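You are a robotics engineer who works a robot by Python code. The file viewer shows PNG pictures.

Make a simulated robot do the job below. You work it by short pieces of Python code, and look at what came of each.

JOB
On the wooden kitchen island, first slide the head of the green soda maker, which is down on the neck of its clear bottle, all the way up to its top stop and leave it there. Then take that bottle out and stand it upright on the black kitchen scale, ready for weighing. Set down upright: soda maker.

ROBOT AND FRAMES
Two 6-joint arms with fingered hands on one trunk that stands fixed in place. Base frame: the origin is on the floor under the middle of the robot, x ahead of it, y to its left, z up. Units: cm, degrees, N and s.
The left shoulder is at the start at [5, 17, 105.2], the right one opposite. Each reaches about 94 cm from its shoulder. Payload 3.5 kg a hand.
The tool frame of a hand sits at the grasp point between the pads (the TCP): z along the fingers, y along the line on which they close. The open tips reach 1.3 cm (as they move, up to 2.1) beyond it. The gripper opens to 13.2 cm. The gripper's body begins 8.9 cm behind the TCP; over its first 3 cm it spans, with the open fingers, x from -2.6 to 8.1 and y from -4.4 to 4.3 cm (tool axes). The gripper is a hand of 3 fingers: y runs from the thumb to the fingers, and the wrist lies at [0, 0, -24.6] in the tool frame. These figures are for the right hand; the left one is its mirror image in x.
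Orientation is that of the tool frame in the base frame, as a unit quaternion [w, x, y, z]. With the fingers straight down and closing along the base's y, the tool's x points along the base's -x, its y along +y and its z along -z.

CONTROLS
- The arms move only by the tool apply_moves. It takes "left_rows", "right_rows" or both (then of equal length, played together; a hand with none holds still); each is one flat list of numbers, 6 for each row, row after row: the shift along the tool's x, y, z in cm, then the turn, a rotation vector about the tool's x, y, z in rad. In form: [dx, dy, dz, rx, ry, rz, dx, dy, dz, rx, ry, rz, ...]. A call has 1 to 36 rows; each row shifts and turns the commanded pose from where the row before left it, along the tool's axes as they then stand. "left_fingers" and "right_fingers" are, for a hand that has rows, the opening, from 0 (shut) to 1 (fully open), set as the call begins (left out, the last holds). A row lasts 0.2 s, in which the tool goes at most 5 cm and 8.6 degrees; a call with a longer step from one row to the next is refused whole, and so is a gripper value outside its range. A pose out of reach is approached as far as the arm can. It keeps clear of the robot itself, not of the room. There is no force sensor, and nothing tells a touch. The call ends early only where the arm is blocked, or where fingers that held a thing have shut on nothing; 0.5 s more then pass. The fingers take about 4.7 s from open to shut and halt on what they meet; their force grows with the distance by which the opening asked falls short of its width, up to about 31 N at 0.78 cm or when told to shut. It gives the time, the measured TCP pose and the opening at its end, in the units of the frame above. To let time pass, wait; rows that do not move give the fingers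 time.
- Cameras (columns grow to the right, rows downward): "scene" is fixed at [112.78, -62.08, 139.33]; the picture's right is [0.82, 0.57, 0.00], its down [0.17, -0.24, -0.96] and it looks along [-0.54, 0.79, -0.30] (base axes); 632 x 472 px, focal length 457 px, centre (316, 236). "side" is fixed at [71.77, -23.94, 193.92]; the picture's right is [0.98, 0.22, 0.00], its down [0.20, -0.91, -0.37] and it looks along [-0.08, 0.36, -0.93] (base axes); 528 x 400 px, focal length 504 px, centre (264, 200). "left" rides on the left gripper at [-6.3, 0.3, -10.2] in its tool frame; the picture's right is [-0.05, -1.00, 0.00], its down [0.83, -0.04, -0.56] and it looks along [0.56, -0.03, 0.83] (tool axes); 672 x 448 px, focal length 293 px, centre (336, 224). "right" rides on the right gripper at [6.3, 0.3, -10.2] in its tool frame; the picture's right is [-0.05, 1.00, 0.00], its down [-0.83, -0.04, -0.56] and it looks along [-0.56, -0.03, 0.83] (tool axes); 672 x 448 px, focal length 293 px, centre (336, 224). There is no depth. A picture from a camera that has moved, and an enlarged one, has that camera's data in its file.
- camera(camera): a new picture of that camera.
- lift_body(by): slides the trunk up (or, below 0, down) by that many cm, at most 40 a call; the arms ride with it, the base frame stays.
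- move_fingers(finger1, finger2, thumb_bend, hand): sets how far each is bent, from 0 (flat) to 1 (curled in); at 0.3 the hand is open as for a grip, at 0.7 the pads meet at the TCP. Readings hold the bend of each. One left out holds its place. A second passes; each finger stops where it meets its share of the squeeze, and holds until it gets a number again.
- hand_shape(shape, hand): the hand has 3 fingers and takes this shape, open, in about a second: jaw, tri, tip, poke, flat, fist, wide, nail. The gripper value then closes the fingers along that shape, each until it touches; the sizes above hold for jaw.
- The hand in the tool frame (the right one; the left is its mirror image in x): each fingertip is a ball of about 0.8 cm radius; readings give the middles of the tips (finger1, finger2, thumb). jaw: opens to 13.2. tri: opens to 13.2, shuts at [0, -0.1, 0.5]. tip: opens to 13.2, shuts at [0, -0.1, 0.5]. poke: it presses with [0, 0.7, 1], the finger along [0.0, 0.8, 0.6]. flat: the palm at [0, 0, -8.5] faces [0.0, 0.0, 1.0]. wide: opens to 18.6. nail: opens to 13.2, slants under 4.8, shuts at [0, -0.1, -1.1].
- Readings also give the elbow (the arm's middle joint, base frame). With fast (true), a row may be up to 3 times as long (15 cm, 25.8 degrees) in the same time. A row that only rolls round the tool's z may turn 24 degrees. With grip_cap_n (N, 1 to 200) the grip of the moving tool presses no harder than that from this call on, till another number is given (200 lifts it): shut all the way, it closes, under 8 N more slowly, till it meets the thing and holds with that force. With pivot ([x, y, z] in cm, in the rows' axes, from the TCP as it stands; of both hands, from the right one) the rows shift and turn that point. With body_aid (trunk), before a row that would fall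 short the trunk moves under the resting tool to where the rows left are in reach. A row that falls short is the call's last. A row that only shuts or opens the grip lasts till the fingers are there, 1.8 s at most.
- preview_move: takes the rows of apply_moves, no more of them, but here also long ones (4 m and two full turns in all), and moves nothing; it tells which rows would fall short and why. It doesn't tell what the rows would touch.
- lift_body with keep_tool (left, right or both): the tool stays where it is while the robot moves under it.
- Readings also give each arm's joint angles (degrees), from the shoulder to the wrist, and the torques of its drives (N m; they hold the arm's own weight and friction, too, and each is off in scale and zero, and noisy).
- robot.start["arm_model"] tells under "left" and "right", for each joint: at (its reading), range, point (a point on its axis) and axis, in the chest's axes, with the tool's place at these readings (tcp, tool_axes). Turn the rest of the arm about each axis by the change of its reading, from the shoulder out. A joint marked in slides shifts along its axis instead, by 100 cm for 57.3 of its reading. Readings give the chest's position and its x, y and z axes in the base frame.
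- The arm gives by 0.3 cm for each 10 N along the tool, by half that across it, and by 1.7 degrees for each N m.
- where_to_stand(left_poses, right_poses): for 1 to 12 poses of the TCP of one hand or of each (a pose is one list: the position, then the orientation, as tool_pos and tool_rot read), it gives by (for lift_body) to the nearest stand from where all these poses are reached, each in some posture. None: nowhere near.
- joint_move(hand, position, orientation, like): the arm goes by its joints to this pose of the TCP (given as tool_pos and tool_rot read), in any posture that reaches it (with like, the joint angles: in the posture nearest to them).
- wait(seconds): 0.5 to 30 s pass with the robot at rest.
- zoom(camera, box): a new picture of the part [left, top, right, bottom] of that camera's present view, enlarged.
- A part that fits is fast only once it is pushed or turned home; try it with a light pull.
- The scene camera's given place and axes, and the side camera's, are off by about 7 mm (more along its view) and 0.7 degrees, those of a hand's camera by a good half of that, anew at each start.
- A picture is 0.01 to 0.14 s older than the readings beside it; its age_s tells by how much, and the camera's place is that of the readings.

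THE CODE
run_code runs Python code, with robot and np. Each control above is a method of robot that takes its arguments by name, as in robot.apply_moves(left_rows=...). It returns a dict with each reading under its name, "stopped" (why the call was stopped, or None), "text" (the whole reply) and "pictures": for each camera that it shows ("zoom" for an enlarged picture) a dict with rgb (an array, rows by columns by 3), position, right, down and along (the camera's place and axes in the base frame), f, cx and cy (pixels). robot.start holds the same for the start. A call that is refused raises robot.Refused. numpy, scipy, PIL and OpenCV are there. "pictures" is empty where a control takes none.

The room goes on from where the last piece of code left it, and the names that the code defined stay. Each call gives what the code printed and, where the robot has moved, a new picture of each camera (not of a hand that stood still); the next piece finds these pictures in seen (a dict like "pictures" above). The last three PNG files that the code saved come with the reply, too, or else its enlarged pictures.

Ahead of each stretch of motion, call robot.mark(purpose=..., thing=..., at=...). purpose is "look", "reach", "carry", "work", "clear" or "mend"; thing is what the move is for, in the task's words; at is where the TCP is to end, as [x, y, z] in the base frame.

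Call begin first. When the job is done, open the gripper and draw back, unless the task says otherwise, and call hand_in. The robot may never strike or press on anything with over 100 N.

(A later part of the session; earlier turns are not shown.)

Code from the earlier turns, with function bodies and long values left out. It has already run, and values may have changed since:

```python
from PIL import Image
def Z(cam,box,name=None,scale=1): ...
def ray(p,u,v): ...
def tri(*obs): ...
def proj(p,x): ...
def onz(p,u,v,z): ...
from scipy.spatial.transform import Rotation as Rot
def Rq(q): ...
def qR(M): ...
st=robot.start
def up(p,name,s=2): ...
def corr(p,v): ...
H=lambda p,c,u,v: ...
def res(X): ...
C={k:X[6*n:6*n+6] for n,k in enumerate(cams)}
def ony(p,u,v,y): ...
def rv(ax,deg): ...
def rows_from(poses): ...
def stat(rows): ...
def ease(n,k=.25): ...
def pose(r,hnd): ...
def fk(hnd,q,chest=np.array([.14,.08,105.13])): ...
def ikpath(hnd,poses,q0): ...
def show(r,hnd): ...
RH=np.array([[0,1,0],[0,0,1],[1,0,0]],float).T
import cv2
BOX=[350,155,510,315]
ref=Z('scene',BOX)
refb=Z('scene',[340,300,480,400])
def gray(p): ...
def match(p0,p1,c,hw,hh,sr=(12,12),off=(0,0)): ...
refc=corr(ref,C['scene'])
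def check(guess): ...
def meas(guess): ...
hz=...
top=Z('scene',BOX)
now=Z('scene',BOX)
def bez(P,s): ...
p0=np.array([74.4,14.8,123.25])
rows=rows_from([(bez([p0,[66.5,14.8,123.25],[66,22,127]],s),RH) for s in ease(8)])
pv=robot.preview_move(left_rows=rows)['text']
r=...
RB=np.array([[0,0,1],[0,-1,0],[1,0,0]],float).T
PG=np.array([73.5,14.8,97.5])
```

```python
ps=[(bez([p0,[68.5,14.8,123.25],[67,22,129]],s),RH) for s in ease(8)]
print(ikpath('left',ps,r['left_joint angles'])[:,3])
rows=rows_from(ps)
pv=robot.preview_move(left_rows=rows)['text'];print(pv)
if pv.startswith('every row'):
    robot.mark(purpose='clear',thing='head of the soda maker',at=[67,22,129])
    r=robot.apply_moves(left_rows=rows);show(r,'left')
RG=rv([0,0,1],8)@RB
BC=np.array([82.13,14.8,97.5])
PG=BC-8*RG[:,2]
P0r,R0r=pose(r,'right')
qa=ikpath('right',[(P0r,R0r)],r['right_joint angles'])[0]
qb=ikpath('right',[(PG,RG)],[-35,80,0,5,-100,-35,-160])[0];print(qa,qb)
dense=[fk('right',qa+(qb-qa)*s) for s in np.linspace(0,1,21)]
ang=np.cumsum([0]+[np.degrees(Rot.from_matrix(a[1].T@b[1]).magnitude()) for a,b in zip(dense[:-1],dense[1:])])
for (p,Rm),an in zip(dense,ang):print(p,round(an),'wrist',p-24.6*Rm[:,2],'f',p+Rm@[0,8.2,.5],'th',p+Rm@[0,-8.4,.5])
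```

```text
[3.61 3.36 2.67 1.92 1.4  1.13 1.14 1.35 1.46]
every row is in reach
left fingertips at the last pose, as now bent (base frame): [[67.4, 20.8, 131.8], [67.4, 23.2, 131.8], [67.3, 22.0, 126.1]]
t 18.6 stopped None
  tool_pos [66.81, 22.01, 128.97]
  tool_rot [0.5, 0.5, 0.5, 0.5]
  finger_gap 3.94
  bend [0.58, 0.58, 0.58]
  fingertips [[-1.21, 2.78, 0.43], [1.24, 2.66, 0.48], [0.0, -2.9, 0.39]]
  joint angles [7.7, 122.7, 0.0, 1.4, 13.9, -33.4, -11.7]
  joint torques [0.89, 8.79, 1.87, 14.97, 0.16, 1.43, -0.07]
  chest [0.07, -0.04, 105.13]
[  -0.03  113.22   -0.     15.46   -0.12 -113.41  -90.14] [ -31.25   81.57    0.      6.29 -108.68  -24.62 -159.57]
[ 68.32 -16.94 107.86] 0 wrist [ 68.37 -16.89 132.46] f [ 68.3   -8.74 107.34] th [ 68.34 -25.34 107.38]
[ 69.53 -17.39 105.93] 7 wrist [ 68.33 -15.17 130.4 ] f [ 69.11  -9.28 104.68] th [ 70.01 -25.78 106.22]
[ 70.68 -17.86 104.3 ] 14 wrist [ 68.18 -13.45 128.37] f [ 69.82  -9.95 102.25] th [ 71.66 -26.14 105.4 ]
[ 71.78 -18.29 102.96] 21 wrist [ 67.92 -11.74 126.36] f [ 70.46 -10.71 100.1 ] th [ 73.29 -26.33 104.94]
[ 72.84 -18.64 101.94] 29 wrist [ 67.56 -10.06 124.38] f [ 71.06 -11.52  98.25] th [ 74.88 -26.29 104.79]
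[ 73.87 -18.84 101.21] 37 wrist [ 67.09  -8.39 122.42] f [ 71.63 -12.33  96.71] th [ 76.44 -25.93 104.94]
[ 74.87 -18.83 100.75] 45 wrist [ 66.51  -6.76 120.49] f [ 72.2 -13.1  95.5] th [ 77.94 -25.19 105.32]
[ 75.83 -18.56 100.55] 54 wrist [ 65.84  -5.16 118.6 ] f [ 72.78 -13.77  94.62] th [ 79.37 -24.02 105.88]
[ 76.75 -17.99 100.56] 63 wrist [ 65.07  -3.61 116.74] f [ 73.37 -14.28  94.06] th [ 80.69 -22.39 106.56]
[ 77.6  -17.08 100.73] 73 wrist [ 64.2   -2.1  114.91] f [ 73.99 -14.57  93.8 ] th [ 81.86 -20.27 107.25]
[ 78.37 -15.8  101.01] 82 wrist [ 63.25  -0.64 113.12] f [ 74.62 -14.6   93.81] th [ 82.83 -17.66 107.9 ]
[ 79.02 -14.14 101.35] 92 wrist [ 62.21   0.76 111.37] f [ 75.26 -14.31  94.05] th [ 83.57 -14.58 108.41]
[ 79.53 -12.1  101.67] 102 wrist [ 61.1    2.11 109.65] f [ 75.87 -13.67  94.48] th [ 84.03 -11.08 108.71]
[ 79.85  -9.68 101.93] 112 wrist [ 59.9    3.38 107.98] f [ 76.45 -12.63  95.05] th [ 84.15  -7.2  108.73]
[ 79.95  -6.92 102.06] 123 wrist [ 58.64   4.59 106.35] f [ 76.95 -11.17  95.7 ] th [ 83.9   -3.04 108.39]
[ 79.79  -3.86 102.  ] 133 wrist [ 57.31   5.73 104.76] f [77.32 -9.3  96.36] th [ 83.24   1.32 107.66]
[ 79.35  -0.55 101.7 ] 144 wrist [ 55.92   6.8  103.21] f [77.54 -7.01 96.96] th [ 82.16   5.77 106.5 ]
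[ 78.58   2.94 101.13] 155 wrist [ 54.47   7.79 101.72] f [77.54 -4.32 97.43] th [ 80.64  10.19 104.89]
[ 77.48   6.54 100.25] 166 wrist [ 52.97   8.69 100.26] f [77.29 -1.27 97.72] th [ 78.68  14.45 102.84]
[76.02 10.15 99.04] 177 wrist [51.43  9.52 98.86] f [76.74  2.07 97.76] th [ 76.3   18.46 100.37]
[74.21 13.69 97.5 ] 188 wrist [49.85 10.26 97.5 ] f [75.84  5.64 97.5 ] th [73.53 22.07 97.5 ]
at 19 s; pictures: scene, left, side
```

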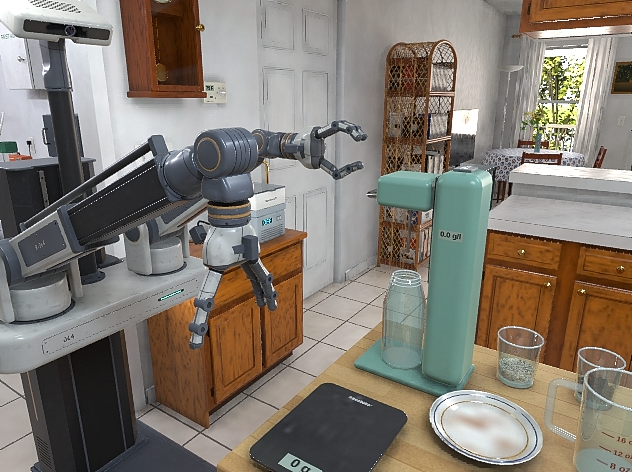

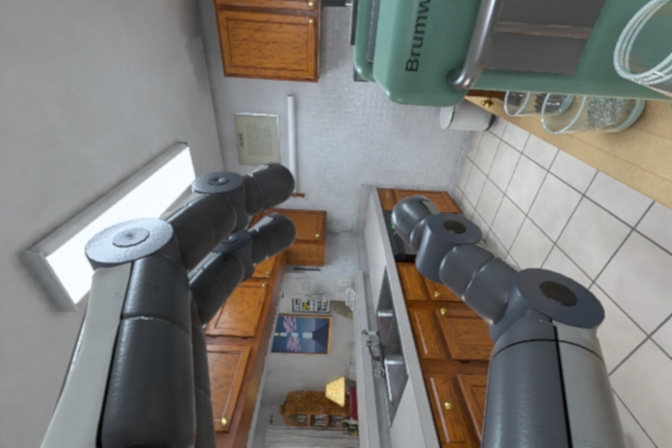

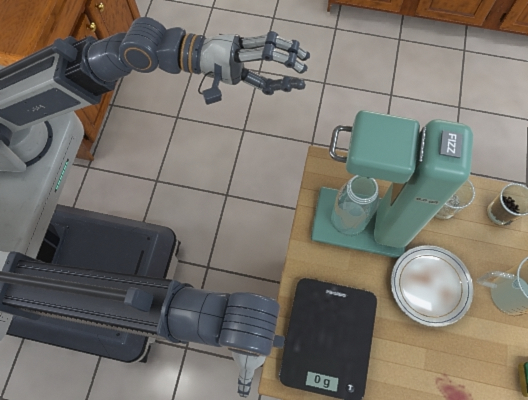

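```python
w=Rot.from_matrix(RG@R0r.T).as_rotvec();an=np.linalg.norm(w);ax=w/an
mid=dense[10][1]
cands=[ax*an,-ax*(2*np.pi-an)]
w=min(cands,key=lambda w:Rot.from_matrix((Rot.from_rotvec(w/2).as_matrix()@R0r).T@mid).magnitude());print(np.degrees(np.linalg.norm(w)))
ps=[(bez([P0r,[69.5,-16,104],[69.5,4,99],PG],s),Rot.from_rotvec(w*s).as_matrix()@R0r) for s in ease(26,.15)]
rowsR=rows_from(ps);print(stat(rowsR))
Q=ikpath('right',ps,qa)
for (p,Rm),q in zip(ps,Q):
    th=p+Rm@[0,-7.5,.4];print(q.round(0),p.round(1),'wr',(p-24.6*Rm[:,2]).round(0),'fz',round((p+Rm@[0,8.2,.5])[2],1),'thumb clr',round(np.linalg.norm(th[:2]-BC[:2])-5.1,1))
print(robot.preview_move(right_rows=rowsR)['text'])
```

```text
185.4983516296329
(26, np.float64(1.88), np.float64(8.4))
[  -0.  113.   -0.   15.   -0. -113.  -90.] [ 68.3 -16.9 107.9] wr [ 68. -17. 132.] fz 107.3 thumb clr 36.5
[  -0.  113.   -0.   15.   -1. -113.  -91.] [ 68.3 -16.9 107.8] wr [ 68. -17. 132.] fz 107.2 thumb clr 36.4
[  -1.  113.   -0.   15.   -3. -113.  -93.] [ 68.4 -16.8 107.6] wr [ 68. -15. 132.] fz 106.6 thumb clr 36.2
[  -3.  113.   -0.   15.   -7. -112.  -97.] [ 68.5 -16.6 107.2] wr [ 68. -14. 132.] fz 105.8 thumb clr 35.8
[  -5.  112.   -0.   15.  -13. -111. -102.] [ 68.6 -16.2 106.8] wr [ 68. -11. 131.] fz 104.5 thumb clr 35.0
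[  -8.  111.   -0.   14.  -19. -109. -107.] [ 68.8 -15.5 106.2] wr [ 67.  -8. 130.] fz 103.2 thumb clr 33.7
[ -11.  110.   -0.   14.  -25. -106. -111.] [ 68.9 -14.7 105.7] wr [ 66.  -5. 128.] fz 101.9 thumb clr 32.2
[ -14.  109.   -0.   13.  -31. -104. -116.] [ 69.  -13.7 105.1] wr [ 65.  -2. 126.] fz 100.7 thumb clr 30.4
[ -17.  107.   -0.   13.  -36. -101. -120.] [ 69.1 -12.5 104.5] wr [ 64.   1. 125.] fz 99.5 thumb clr 28.3
[ -20.  106.   -0.   12.  -41.  -98. -123.] [ 69.3 -11.2 104. ] wr [ 62.   3. 123.] fz 98.5 thumb clr 26.1
[ -22.  104.   -0.   11.  -46.  -95. -127.] [ 69.4  -9.7 103.4] wr [ 61.   6. 120.] fz 97.5 thumb clr 23.6
[ -25.  102.   -0.   11.  -51.  -91. -130.] [ 69.6  -8.2 102.9] wr [ 59.   8. 118.] fz 96.7 thumb clr 21.1
[ -27.  100.   -0.   10.  -56.  -88. -132.] [ 69.8  -6.6 102.3] wr [ 57.  10. 116.] fz 96.0 thumb clr 18.4
[ -29.   98.   -0.   10.  -60.  -84. -135.] [ 69.9  -4.9 101.8] wr [ 56.  12. 113.] fz 95.5 thumb clr 15.7
[ -31.   96.   -0.    9.  -65.  -80. -138.] [ 70.2  -3.2 101.3] wr [ 54.  13. 111.] fz 95.1 thumb clr 13.0
[ -33.   94.   -0.    9.  -69.  -76. -140.] [ 70.4  -1.4 100.8] wr [ 53.  14. 109.] fz 94.8 thumb clr 10.4
[ -34.   92.   -0.    8.  -73.  -72. -143.] [ 70.7   0.4 100.3] wr [ 52.  14. 107.] fz 94.7 thumb clr 8.0
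[ -35.   90.   -0.    8.  -78.  -67. -145.] [70.9  2.2 99.9] wr [ 50.  15. 105.] fz 94.6 thumb clr 5.8
[ -36.   88.   -0.    7.  -82.  -62. -147.] [71.3  4.  99.4] wr [ 49.  15. 103.] fz 94.8 thumb clr 4.1
[ -36.   86.   -0.    7.  -86.  -57. -150.] [71.6  5.8 99. ] wr [ 49.  15. 101.] fz 95.0 thumb clr 3.0
[ -36.   84.   -0.    7.  -90.  -51. -152.] [72.1  7.5 98.6] wr [ 48.  14. 100.] fz 95.3 thumb clr 2.6
[ -35.   83.   -0.    6.  -94.  -45. -154.] [72.5  9.2 98.3] wr [48. 13. 99.] fz 95.8 thumb clr 2.9
[ -34.   82.   -0.    6.  -99.  -39. -156.] [73.  10.7 98. ] wr [48. 13. 98.] fz 96.3 thumb clr 3.7
[ -33.   82.   -0.    6. -103.  -33. -158.] [73.5 12.1 97.8] wr [49. 12. 98.] fz 96.8 thumb clr 4.5
[ -32.   82.   -0.    6. -106.  -28. -159.] [73.9 13.  97.6] wr [49. 11. 98.] fz 97.2 thumb clr 5.1
[ -31.   82.   -0.    6. -108.  -26. -159.] [74.1 13.5 97.5] wr [50. 10. 98.] fz 97.4 thumb clr 5.5
[ -31.   82.   -0.    6. -109.  -25. -160.] [74.2 13.7 97.5] wr [50. 10. 98.] fz 97.5 thumb clr 5.6
every row is in reach
right fingertips at the last pose, as now bent (base frame): [[75.7, 6.4, 98.9], [75.7, 6.4, 96.5], [73.6, 21.1, 97.8]]
at 19 s; pictures: scene, side
```

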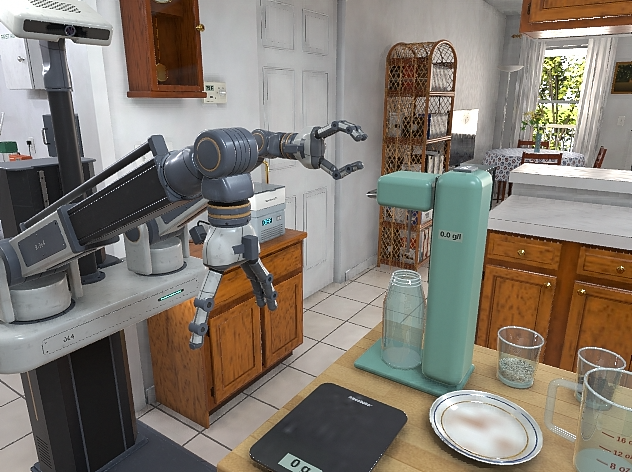

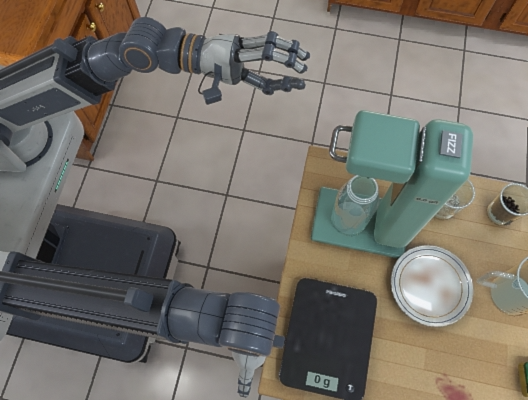

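```python
robot.mark(purpose='reach',thing='clear bottle',at=[82.3,14.8,97.5])
r=robot.apply_moves(right_rows=rowsR);show(r,'right')
rp=robot.camera(camera='right')['pictures']['right']
def handcorr(p,r,hnd):
    Rm=pose(r,hnd)[1]@pose(st,hnd)[1].T;v=C[hnd];return corr(p,np.concatenate([Rm@v[:3],Rm@v[3:]]))
def overlay(p,circs,name,pts=()):
    im=cv2.resize(p['rgb'],None,fx=2,fy=2,interpolation=cv2.INTER_CUBIC)
    for c_,rad in circs:
        for t in np.linspace(0,2*np.pi,48):
            u=proj(p,np.array(c_)+[rad*np.cos(t),rad*np.sin(t),0])*2;cv2.circle(im,(int(u[0]),int(u[1])),1,(255,0,0),-1)
    for x in pts:
        u=proj(p,x)*2;cv2.circle(im,(int(u[0]),int(u[1])),4,(255,255,0),-1)
    Image.fromarray(im).save(name)
cs=[([82.13,14.8,89.4],4.1),([82.13,14.8,101.3],4.15),([82.13,14.8,107.6],2.6)]
p,Rm=pose(r,'right');tp=[p+Rm@np.array(t) for t in r['right_fingertips']]
overlay(handcorr(rp,r,'right'),cs,'m1.png',tp)
overlay(corr(Z('side',[260,140,420,270]),C['side']),cs,'m2.png',tp)
```

```text
t 24.3 stopped None
  tool_pos [74.18, 13.62, 97.63]
  tool_rot [-0.046, 0.706, 0.048, 0.705]
  finger_gap 13.19
  bend [0.3, 0.3, 0.3]
  fingertips [[1.23, 7.46, 0.52], [-1.22, 7.44, 0.5], [-0.03, -7.53, 0.32]]
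  joint angles [-31.4, 81.9, 0.0, 6.3, -107.6, -25.0, -160.8]
  joint torques [1.18, 13.01, 0.8, -3.73, -0.24, -0.19, -0.11]
  chest [0.05, -0.0, 105.13]
at 24 s; pictures: scene, right, side, m1.png, m2.png
```

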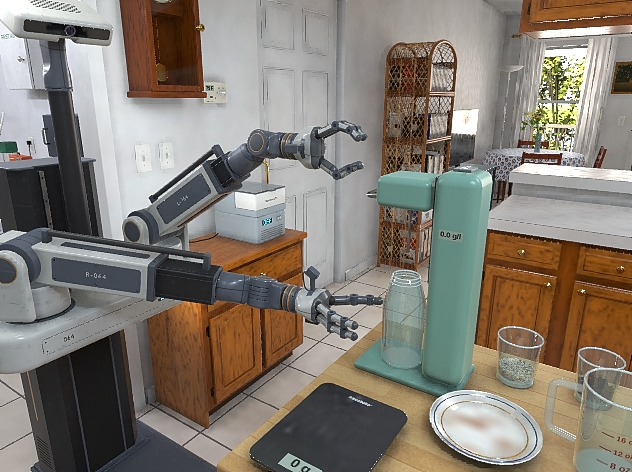

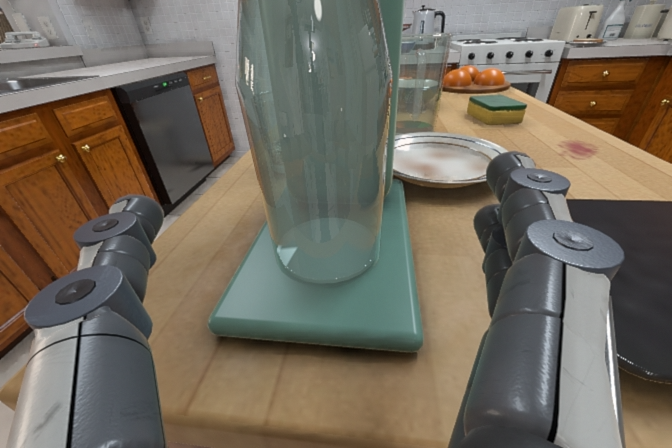

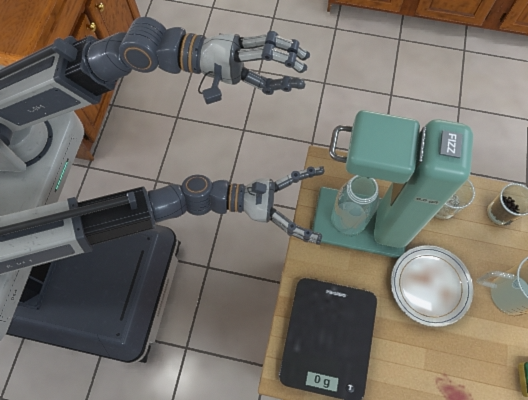

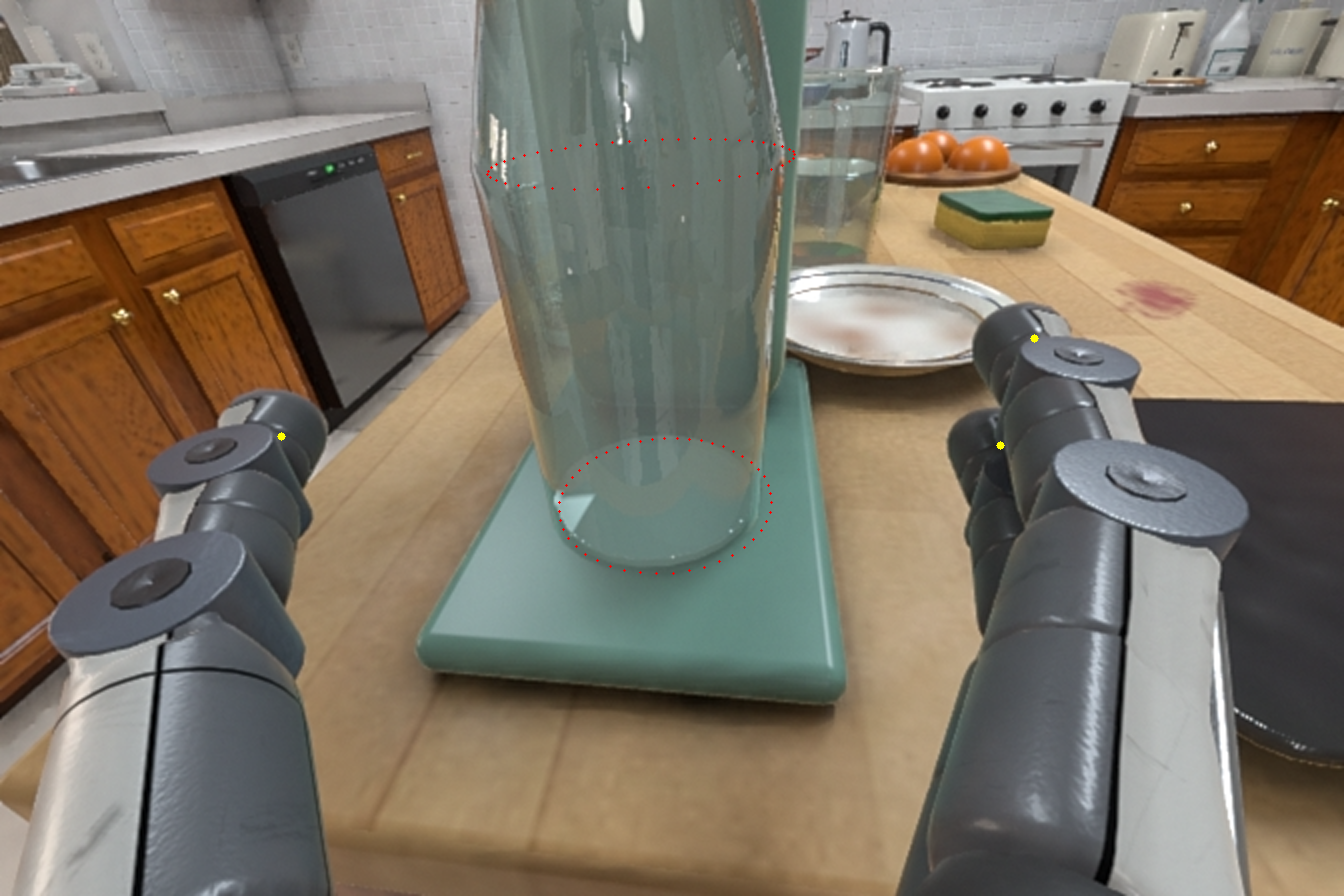

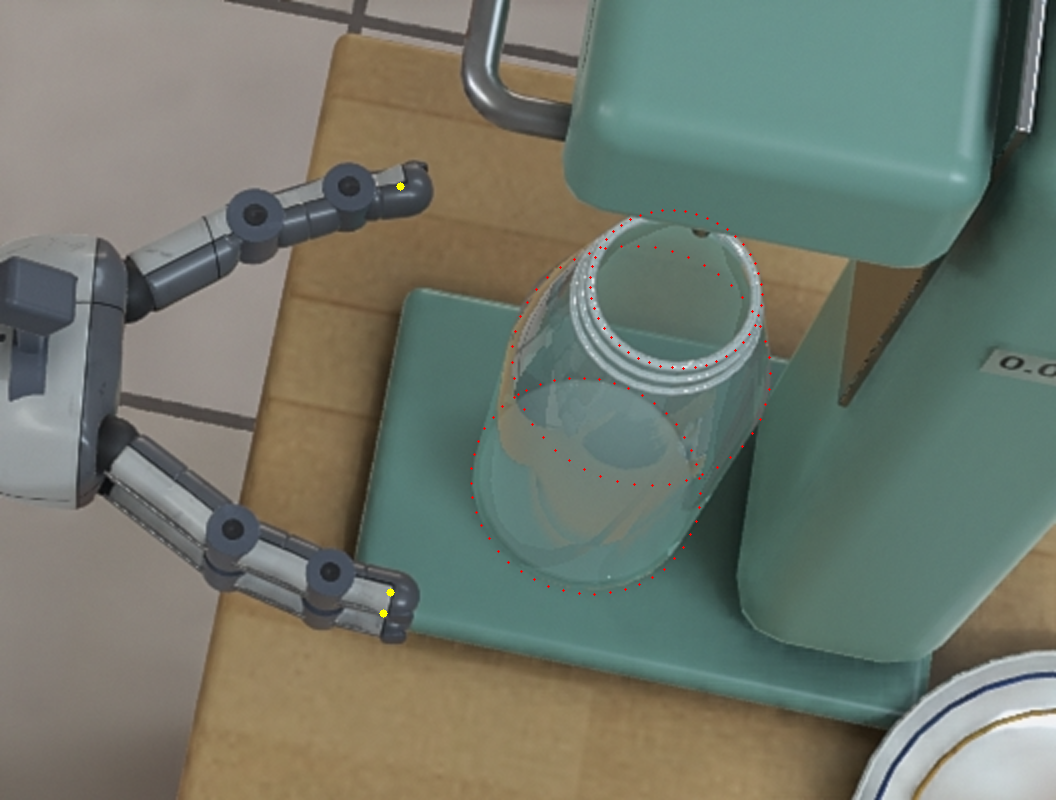

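```python
GP=np.array([82.2,14.9,97.5])
rows=rows_from([(PG+(GP-PG)*s,RG) for s in ease(7,.3)])
r=robot.apply_moves(right_rows=rows,right_fingers=0.8);show(r,'right')
rb0=r
r=robot.apply_moves(right_rows=[0]*6,right_fingers=0,grip_cap_n=18);show(r,'right')
rp=robot.camera(camera='right')['pictures']['right']
overlay(corr(Z('scene',[330,250,470,380]),C['scene']),cs,'m1.png')
overlay(corr(Z('side',[290,150,410,260]),C['side']),cs,'m2.png')
```

```text
t 26.6 stopped None
  tool_pos [82.29, 14.66, 97.75]
  tool_rot [-0.046, 0.706, 0.046, 0.705]
  finger_gap 10.32
  bend [0.38, 0.38, 0.4]
  fingertips [[1.23, 6.08, 0.48], [-1.14, 6.13, 0.53], [0.04, -6.11, 0.31]]
  joint angles [-28.3, 83.1, 0.0, 10.5, -107.5, -21.8, -161.2]
  joint torques [1.17, 15.4, 0.8, -3.45, -0.14, -0.4, 0.0]
  chest [0.06, -0.0, 105.14]
t 28.8 stopped None
  tool_pos [82.3, 14.68, 97.76]
  tool_rot [-0.047, 0.706, 0.048, 0.705]
  finger_gap 7.33
  bend [0.49, 0.49, 0.48]
  fingertips [[1.17, 4.27, 0.43], [-1.19, 4.32, 0.53], [-0.02, -4.79, 0.36]]
  joint angles [-28.3, 83.1, 0.0, 10.5, -107.6, -21.8, -161.2]
  joint torques [1.09, 14.89, 1.38, -4.04, -0.25, -0.31, 0.1]
  chest [0.07, 0.01, 105.13]
at 29 s; pictures: scene, right, side, m1.png, m2.png
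```

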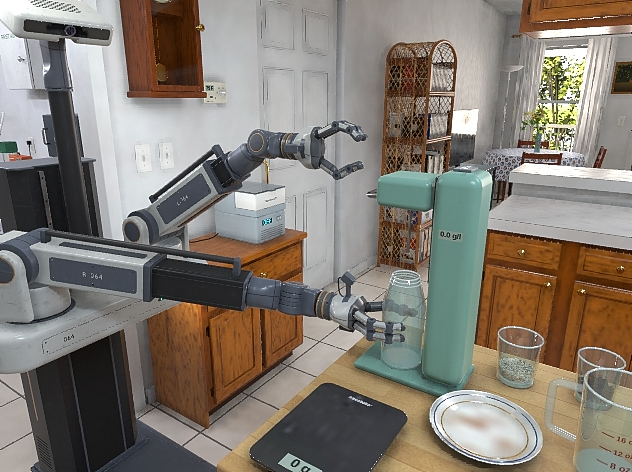

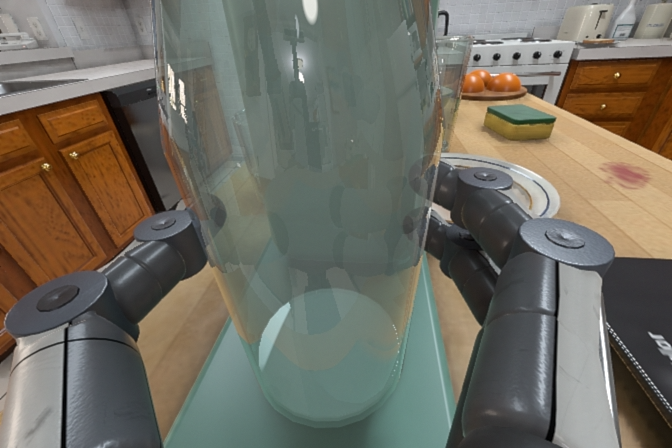

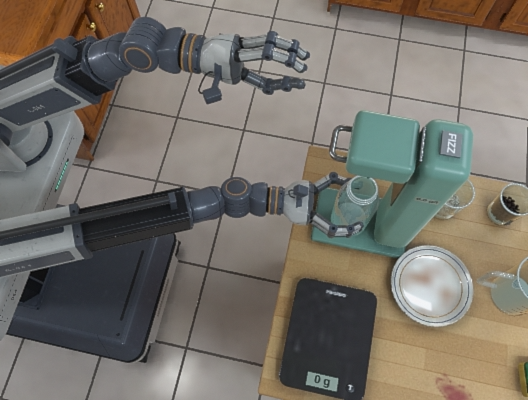

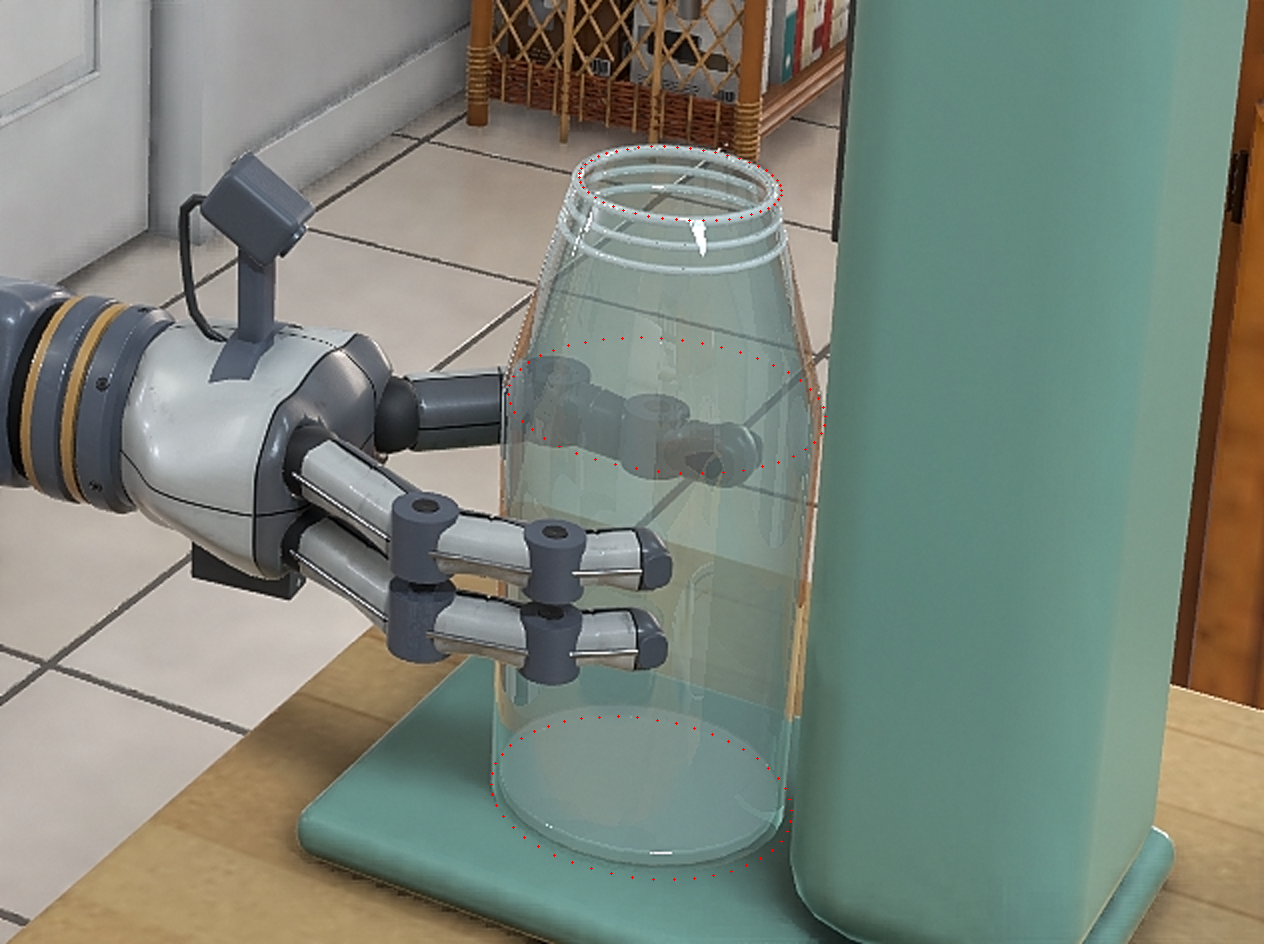

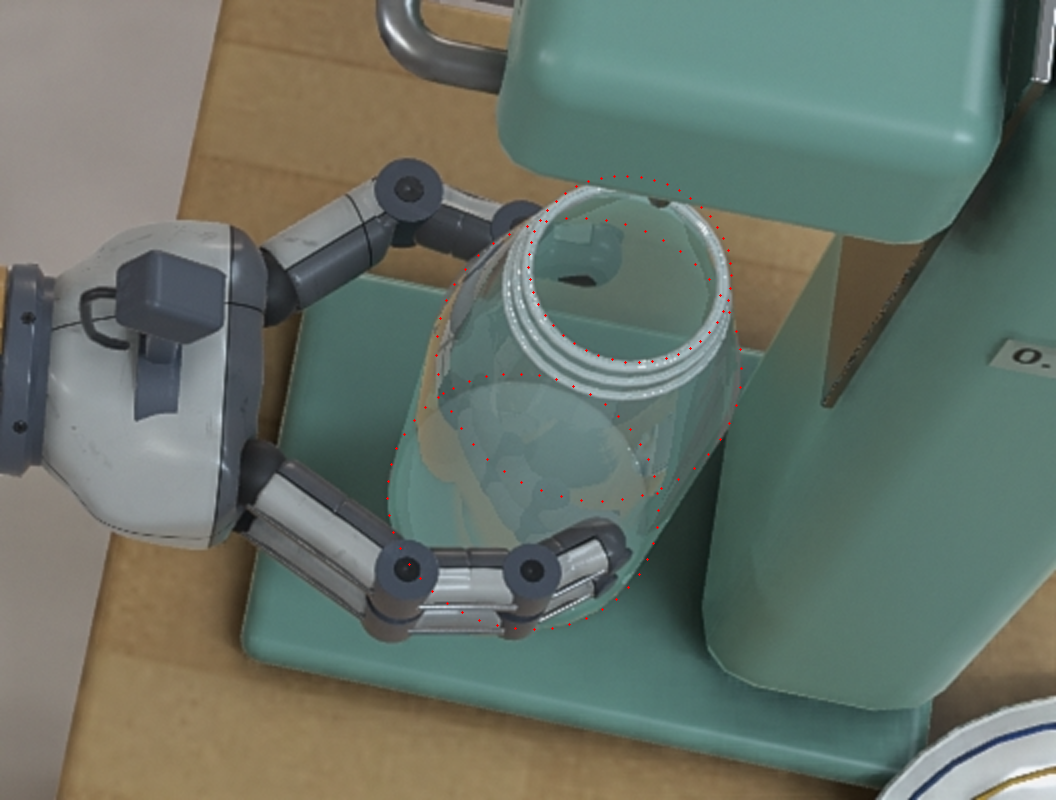

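```python
rg=r;held0=rp
sm=lambda t:(lambda u:u*u*(3-2*u))(min(1,max(0,t)))
N=22;ss=np.concatenate([[0,0],ease(N-2,.3)])
ps=[]
for n,s in enumerate(ss):
    xy=bez([GP[:2],[76.5,13.5],[79,-3],[82.05,-10.9]],s)
    z=97.5+2.1*sm(n/4)-0.9*sm((n-(N-5))/5)
    ps.append((np.array([*xy,z]),rv([0,0,1],8-16*s)@RB))
rows=rows_from(ps);print(stat(rows));print(ikpath('right',ps,r['right_joint angles'])[::3])
pv=robot.preview_move(right_rows=rows)['text'];print(pv)
if pv.startswith('every row'):
    robot.mark(purpose='carry',thing='clear bottle',at=[82.05,-10.9,97.9])
    r=robot.apply_moves(right_rows=rows);show(r,'right')
    p,Rm=pose(r,'right');pg,Rg=pose(rg,'right')
    cs0=[([82.1,14.85,89.65],4.0),([82.1,14.85,101.3],4.15),([82.08,14.8,107.6],2.6)]
    cs1=[(p+Rm@Rg.T@(np.array(c_)-pg),rad) for c_,rad in cs0];print(cs1)
    q1=corr(Z('scene',[250,300,410,460]),C['scene']);overlay(q1,cs1,'m1.png')
    q2=corr(Z('side',[260,270,400,400]),C['side']);overlay(q2,cs1,'m2.png')
```

```text
(22, np.float64(2.39), np.float64(1.1))
[[ -28.27   82.61    0.     10.57 -109.02  -21.5  -159.65]
 [ -28.33   84.28    0.     10.41 -104.81  -21.16 -164.15]
 [ -28.84   84.47    0.      9.65 -103.01  -22.99 -165.89]
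 [ -27.69   84.22    0.      8.16 -102.44  -24.89 -166.3 ]
 [ -23.47   83.97    0.      6.84 -103.44  -24.17 -165.3 ]
 [ -17.51   83.85    0.      6.24 -105.47  -21.76 -163.39]
 [ -12.29   83.78    0.      6.44 -107.48  -19.71 -161.5 ]
 [ -10.29   83.09    0.      6.78 -109.91  -19.4  -158.99]]
every row is in reach
right fingertips at the last pose, as now bent (base frame): [[81.8, -15.3, 100.1], [81.8, -15.3, 97.7], [83.0, -6.3, 98.9]]
t 33.6 stopped None
  tool_pos [81.97, -11.01, 98.91]
  tool_rot [0.05, 0.706, -0.053, 0.704]
  finger_gap 7.33
  bend [0.49, 0.49, 0.48]
  fingertips [[1.17, 4.27, 0.43], [-1.19, 4.32, 0.53], [-0.02, -4.79, 0.36]]
  joint angles [-10.3, 83.4, 0.0, 6.7, -108.5, -19.6, -160.2]
  joint torques [1.15, 14.06, 1.05, -3.15, -0.44, -0.35, 0.14]
  chest [0.08, -0.02, 105.13]
[(array([ 81.82, -10.75,  90.8 ]), 4.0), (array([ 81.83, -10.81, 102.45]), 4.15), (array([ 81.8 , -10.89, 108.75]), 2.6)]
at 34 s; pictures: scene, right, side, m1.png, m2.png
```

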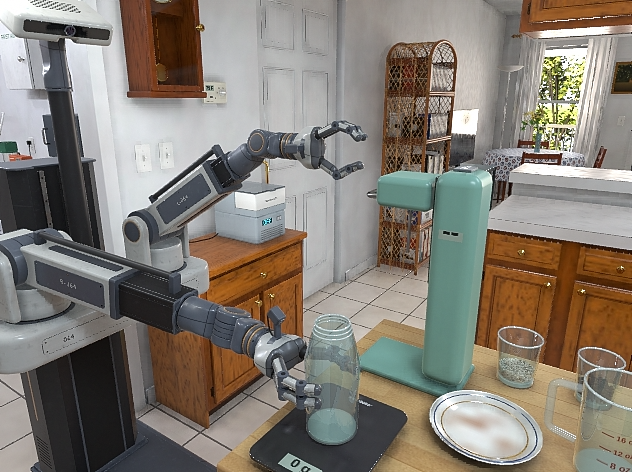

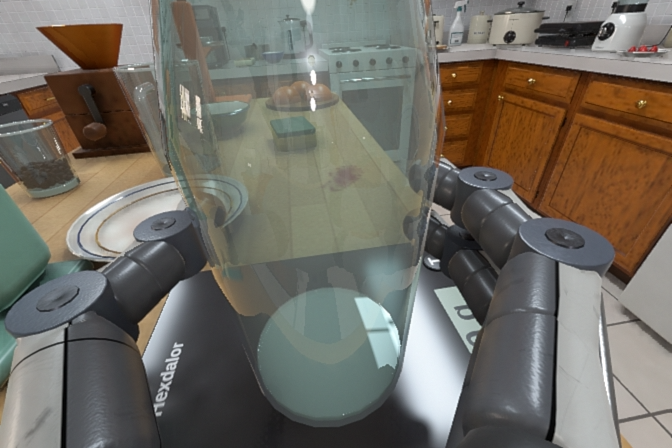

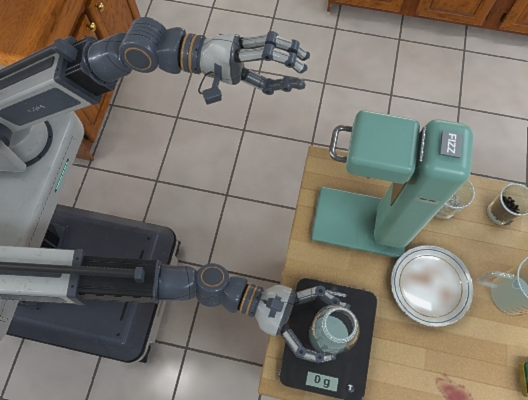

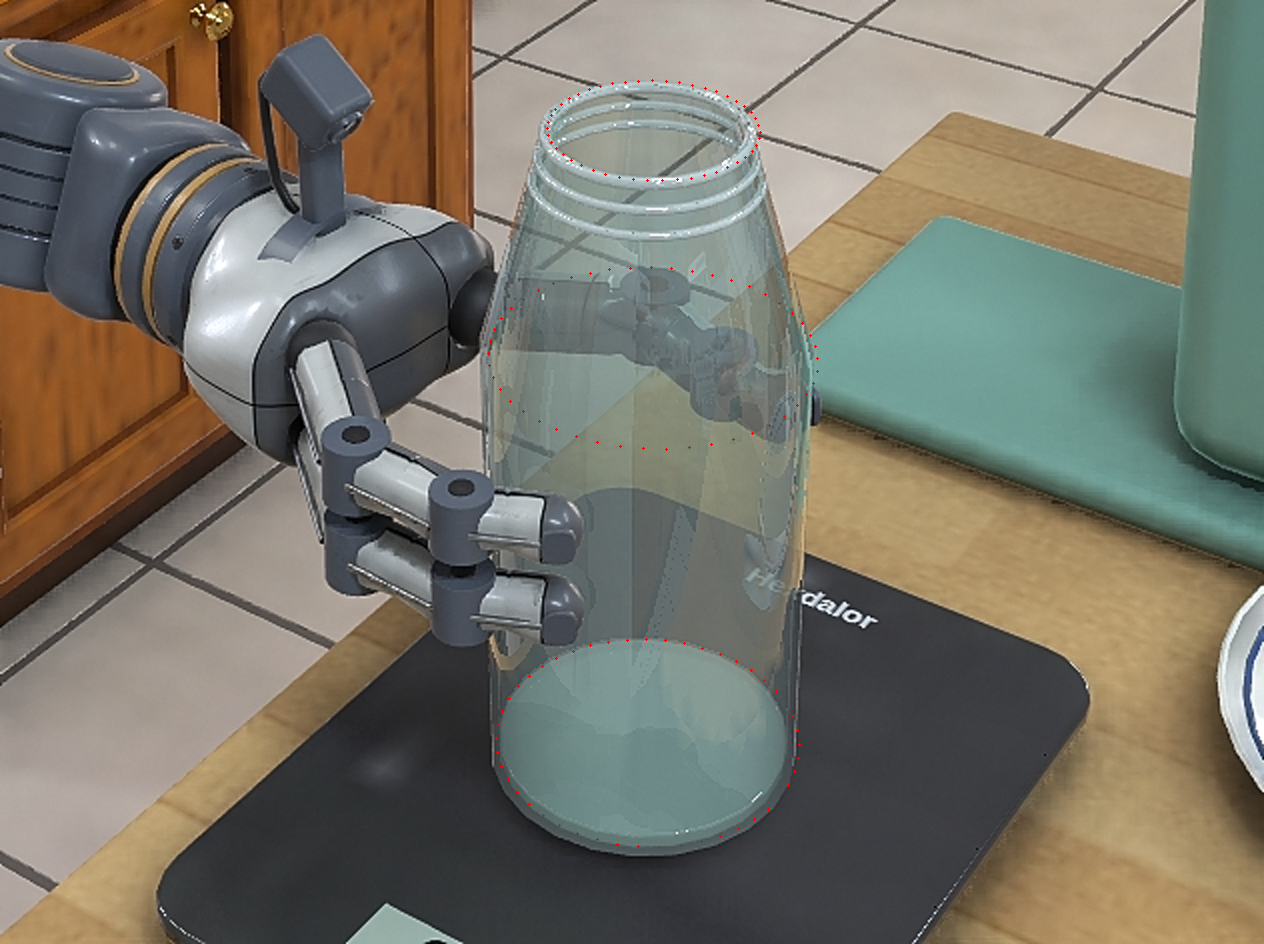

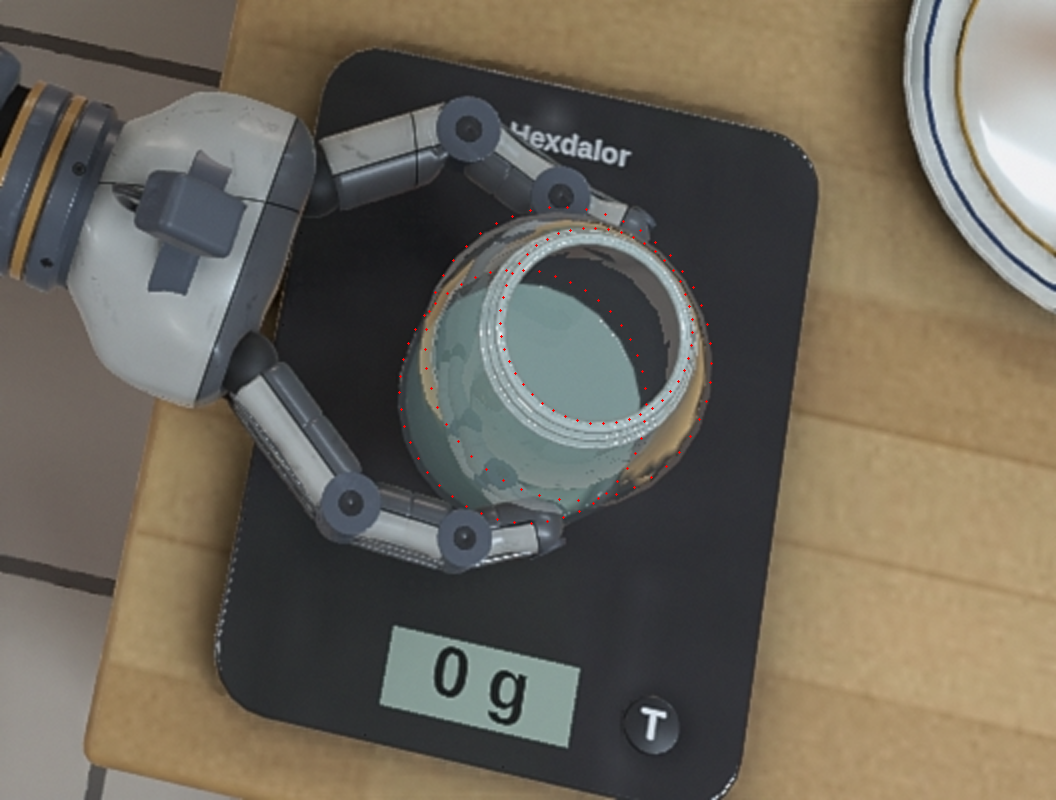

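```python
r=robot.apply_moves(right_rows=[-.35,0,0,0,0,0, -.3,0,0,0,0,0, -.15,0,0,0,0,0]);show(r,'right')
q1=Z('scene',[250,300,410,472],'m1.png');q2=Z('side',[260,270,400,400],'m2.png')
```

```text
t 34.6 stopped None
  tool_pos [81.98, -10.96, 98.08]
  tool_rot [0.051, 0.706, -0.053, 0.705]
  finger_gap 7.33
  bend [0.49, 0.49, 0.48]
  fingertips [[1.17, 4.27, 0.43], [-1.19, 4.32, 0.53], [-0.02, -4.79, 0.36]]
  joint angles [-10.4, 82.6, 0.0, 6.8, -110.5, -20.0, -158.1]
  joint torques [0.81, 14.13, 0.6, -3.93, -0.35, -0.53, 0.04]
  chest [0.08, -0.02, 105.13]
at 35 s; pictures: scene, right, side, m1.png, m2.png
```

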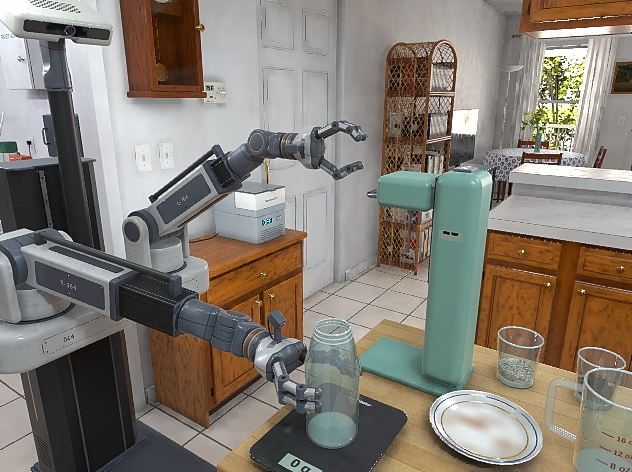

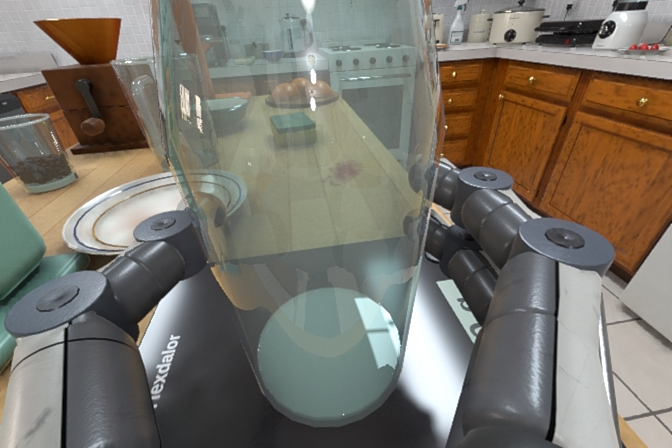

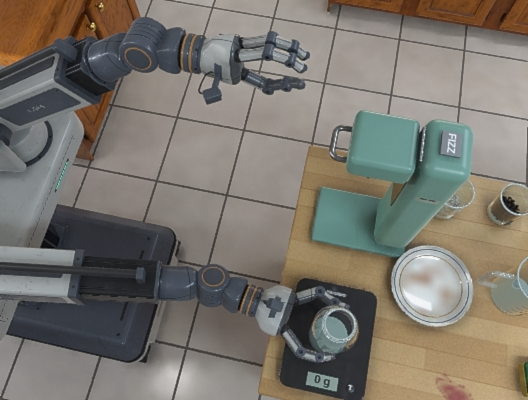

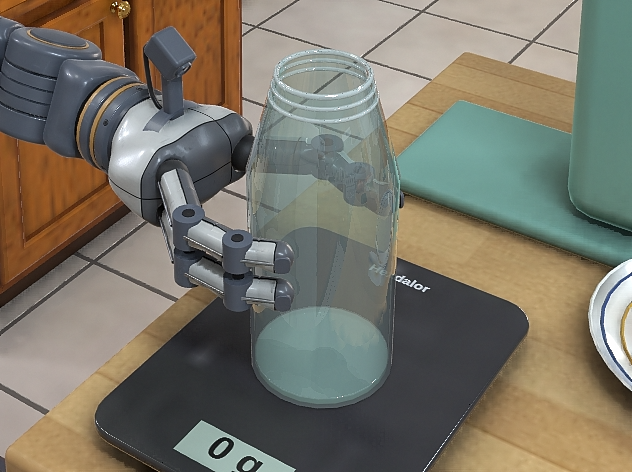

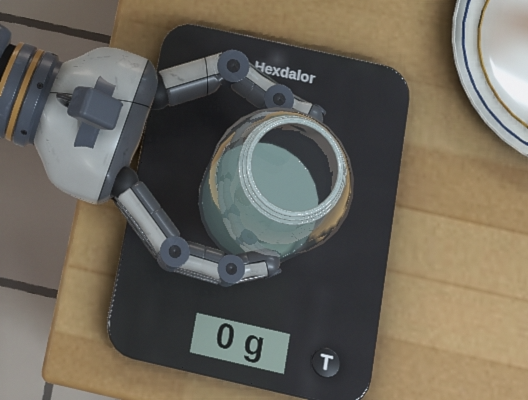

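```python
r=robot.apply_moves(right_rows=[-.2,0,0,0,0,0]);show(r,'right')
q2=Z('side',[260,270,400,400],'m2.png')
```

```text
t 35.1 stopped None
  tool_pos [81.83, -10.92, 98.03]
  tool_rot [0.052, 0.705, -0.052, 0.705]
  finger_gap 7.32
  bend [0.49, 0.49, 0.48]
  fingertips [[1.17, 4.27, 0.43], [-1.19, 4.32, 0.53], [-0.02, -4.79, 0.36]]
  joint angles [-10.4, 82.5, 0.0, 6.8, -111.0, -20.0, -157.7]
  joint torques [1.82, 11.5, 1.12, -3.66, -0.1, -0.35, 0.1]
  chest [0.05, -0.01, 105.14]
at 35 s; pictures: scene, right, side, m2.png
```

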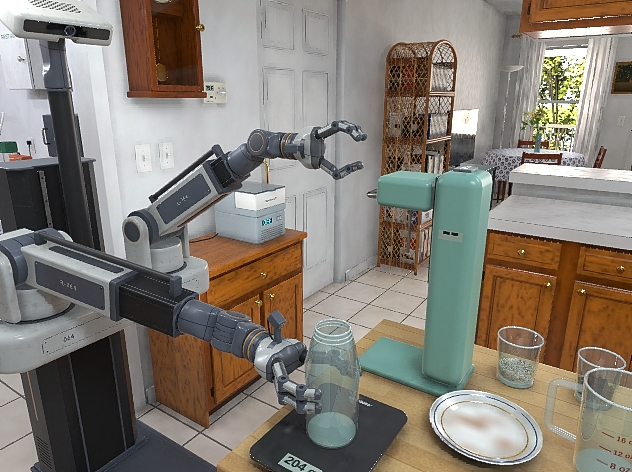

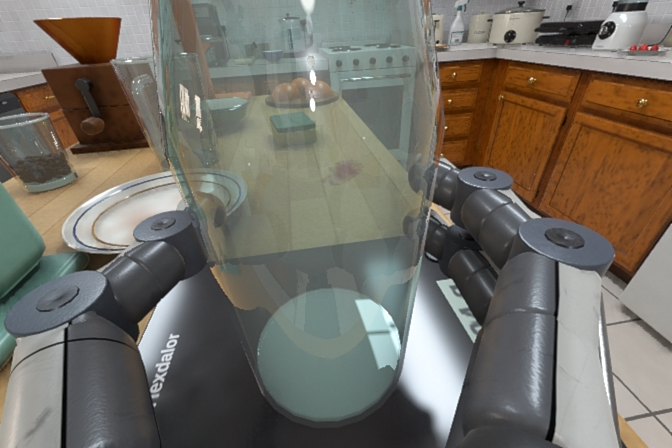

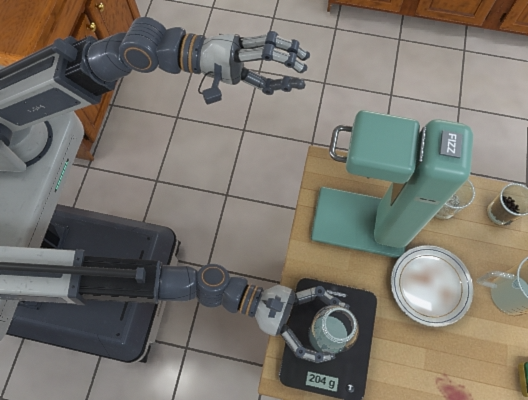

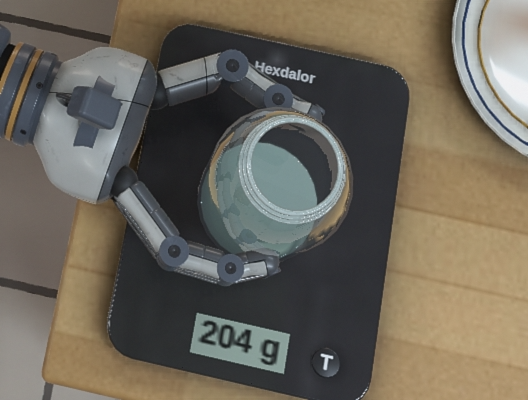

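```python
rows=[]
for dz in np.diff(ease(8,.35))*11: rows+=[0,0,-float(dz),0,0,0]
pv=robot.preview_move(right_rows=rows)['text'];print(pv)
robot.mark(purpose='clear',thing='clear bottle',at=[71.1,-9.4,97.9])
r=robot.apply_moves(right_rows=[0]*6,right_fingers=1);show(r,'right')
if pv.startswith('every row') and r['right_finger_gap']>10:
    r=robot.apply_moves(right_rows=rows);show(r,'right')
print(meas(10))
q1=Z('scene',[230,150,520,472],'m2.png',2);q2=Z('side',[240,260,400,400],'m3.png',2)
```

```text
every row is in reach
right fingertips at the last pose, as now bent (base frame): [[71.0, -13.7, 99.1], [71.0, -13.7, 96.7], [72.2, -4.7, 97.9]]
t 36.7 stopped None
  tool_pos [81.82, -10.92, 97.85]
  tool_rot [0.051, 0.706, -0.052, 0.705]
  finger_gap 13.14
  bend [0.3, 0.3, 0.3]
  fingertips [[1.24, 7.45, 0.5], [-1.23, 7.36, 0.48], [0.08, -7.48, 0.46]]
  joint angles [-10.4, 82.4, 0.0, 6.7, -111.0, -20.1, -157.6]
  joint torques [1.11, 13.11, 0.86, -3.73, -0.22, -0.39, -0.01]
  chest [0.06, -0.02, 105.13]
t 38.7 stopped None
  tool_pos [71.12, -9.45, 97.89]
  tool_rot [0.05, 0.706, -0.051, 0.705]
  finger_gap 13.14
  bend [0.3, 0.3, 0.3]
  fingertips [[1.24, 7.45, 0.5], [-1.23, 7.36, 0.48], [0.08, -7.48, 0.46]]
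  joint angles [-14.9, 80.6, 0.0, 1.0, -110.7, -24.8, -157.3]
  joint torques [0.17, 10.26, 0.73, -4.79, -0.2, -0.4, 0.04]
  chest [0.05, -0.02, 105.13]
(array([-0.27, -7.83], dtype=float32), array([12.  ,  4.96]), np.float64(10.0), 0.75)
at 39 s; pictures: scene, right, side, m1.png, m2.png, m3.png
```

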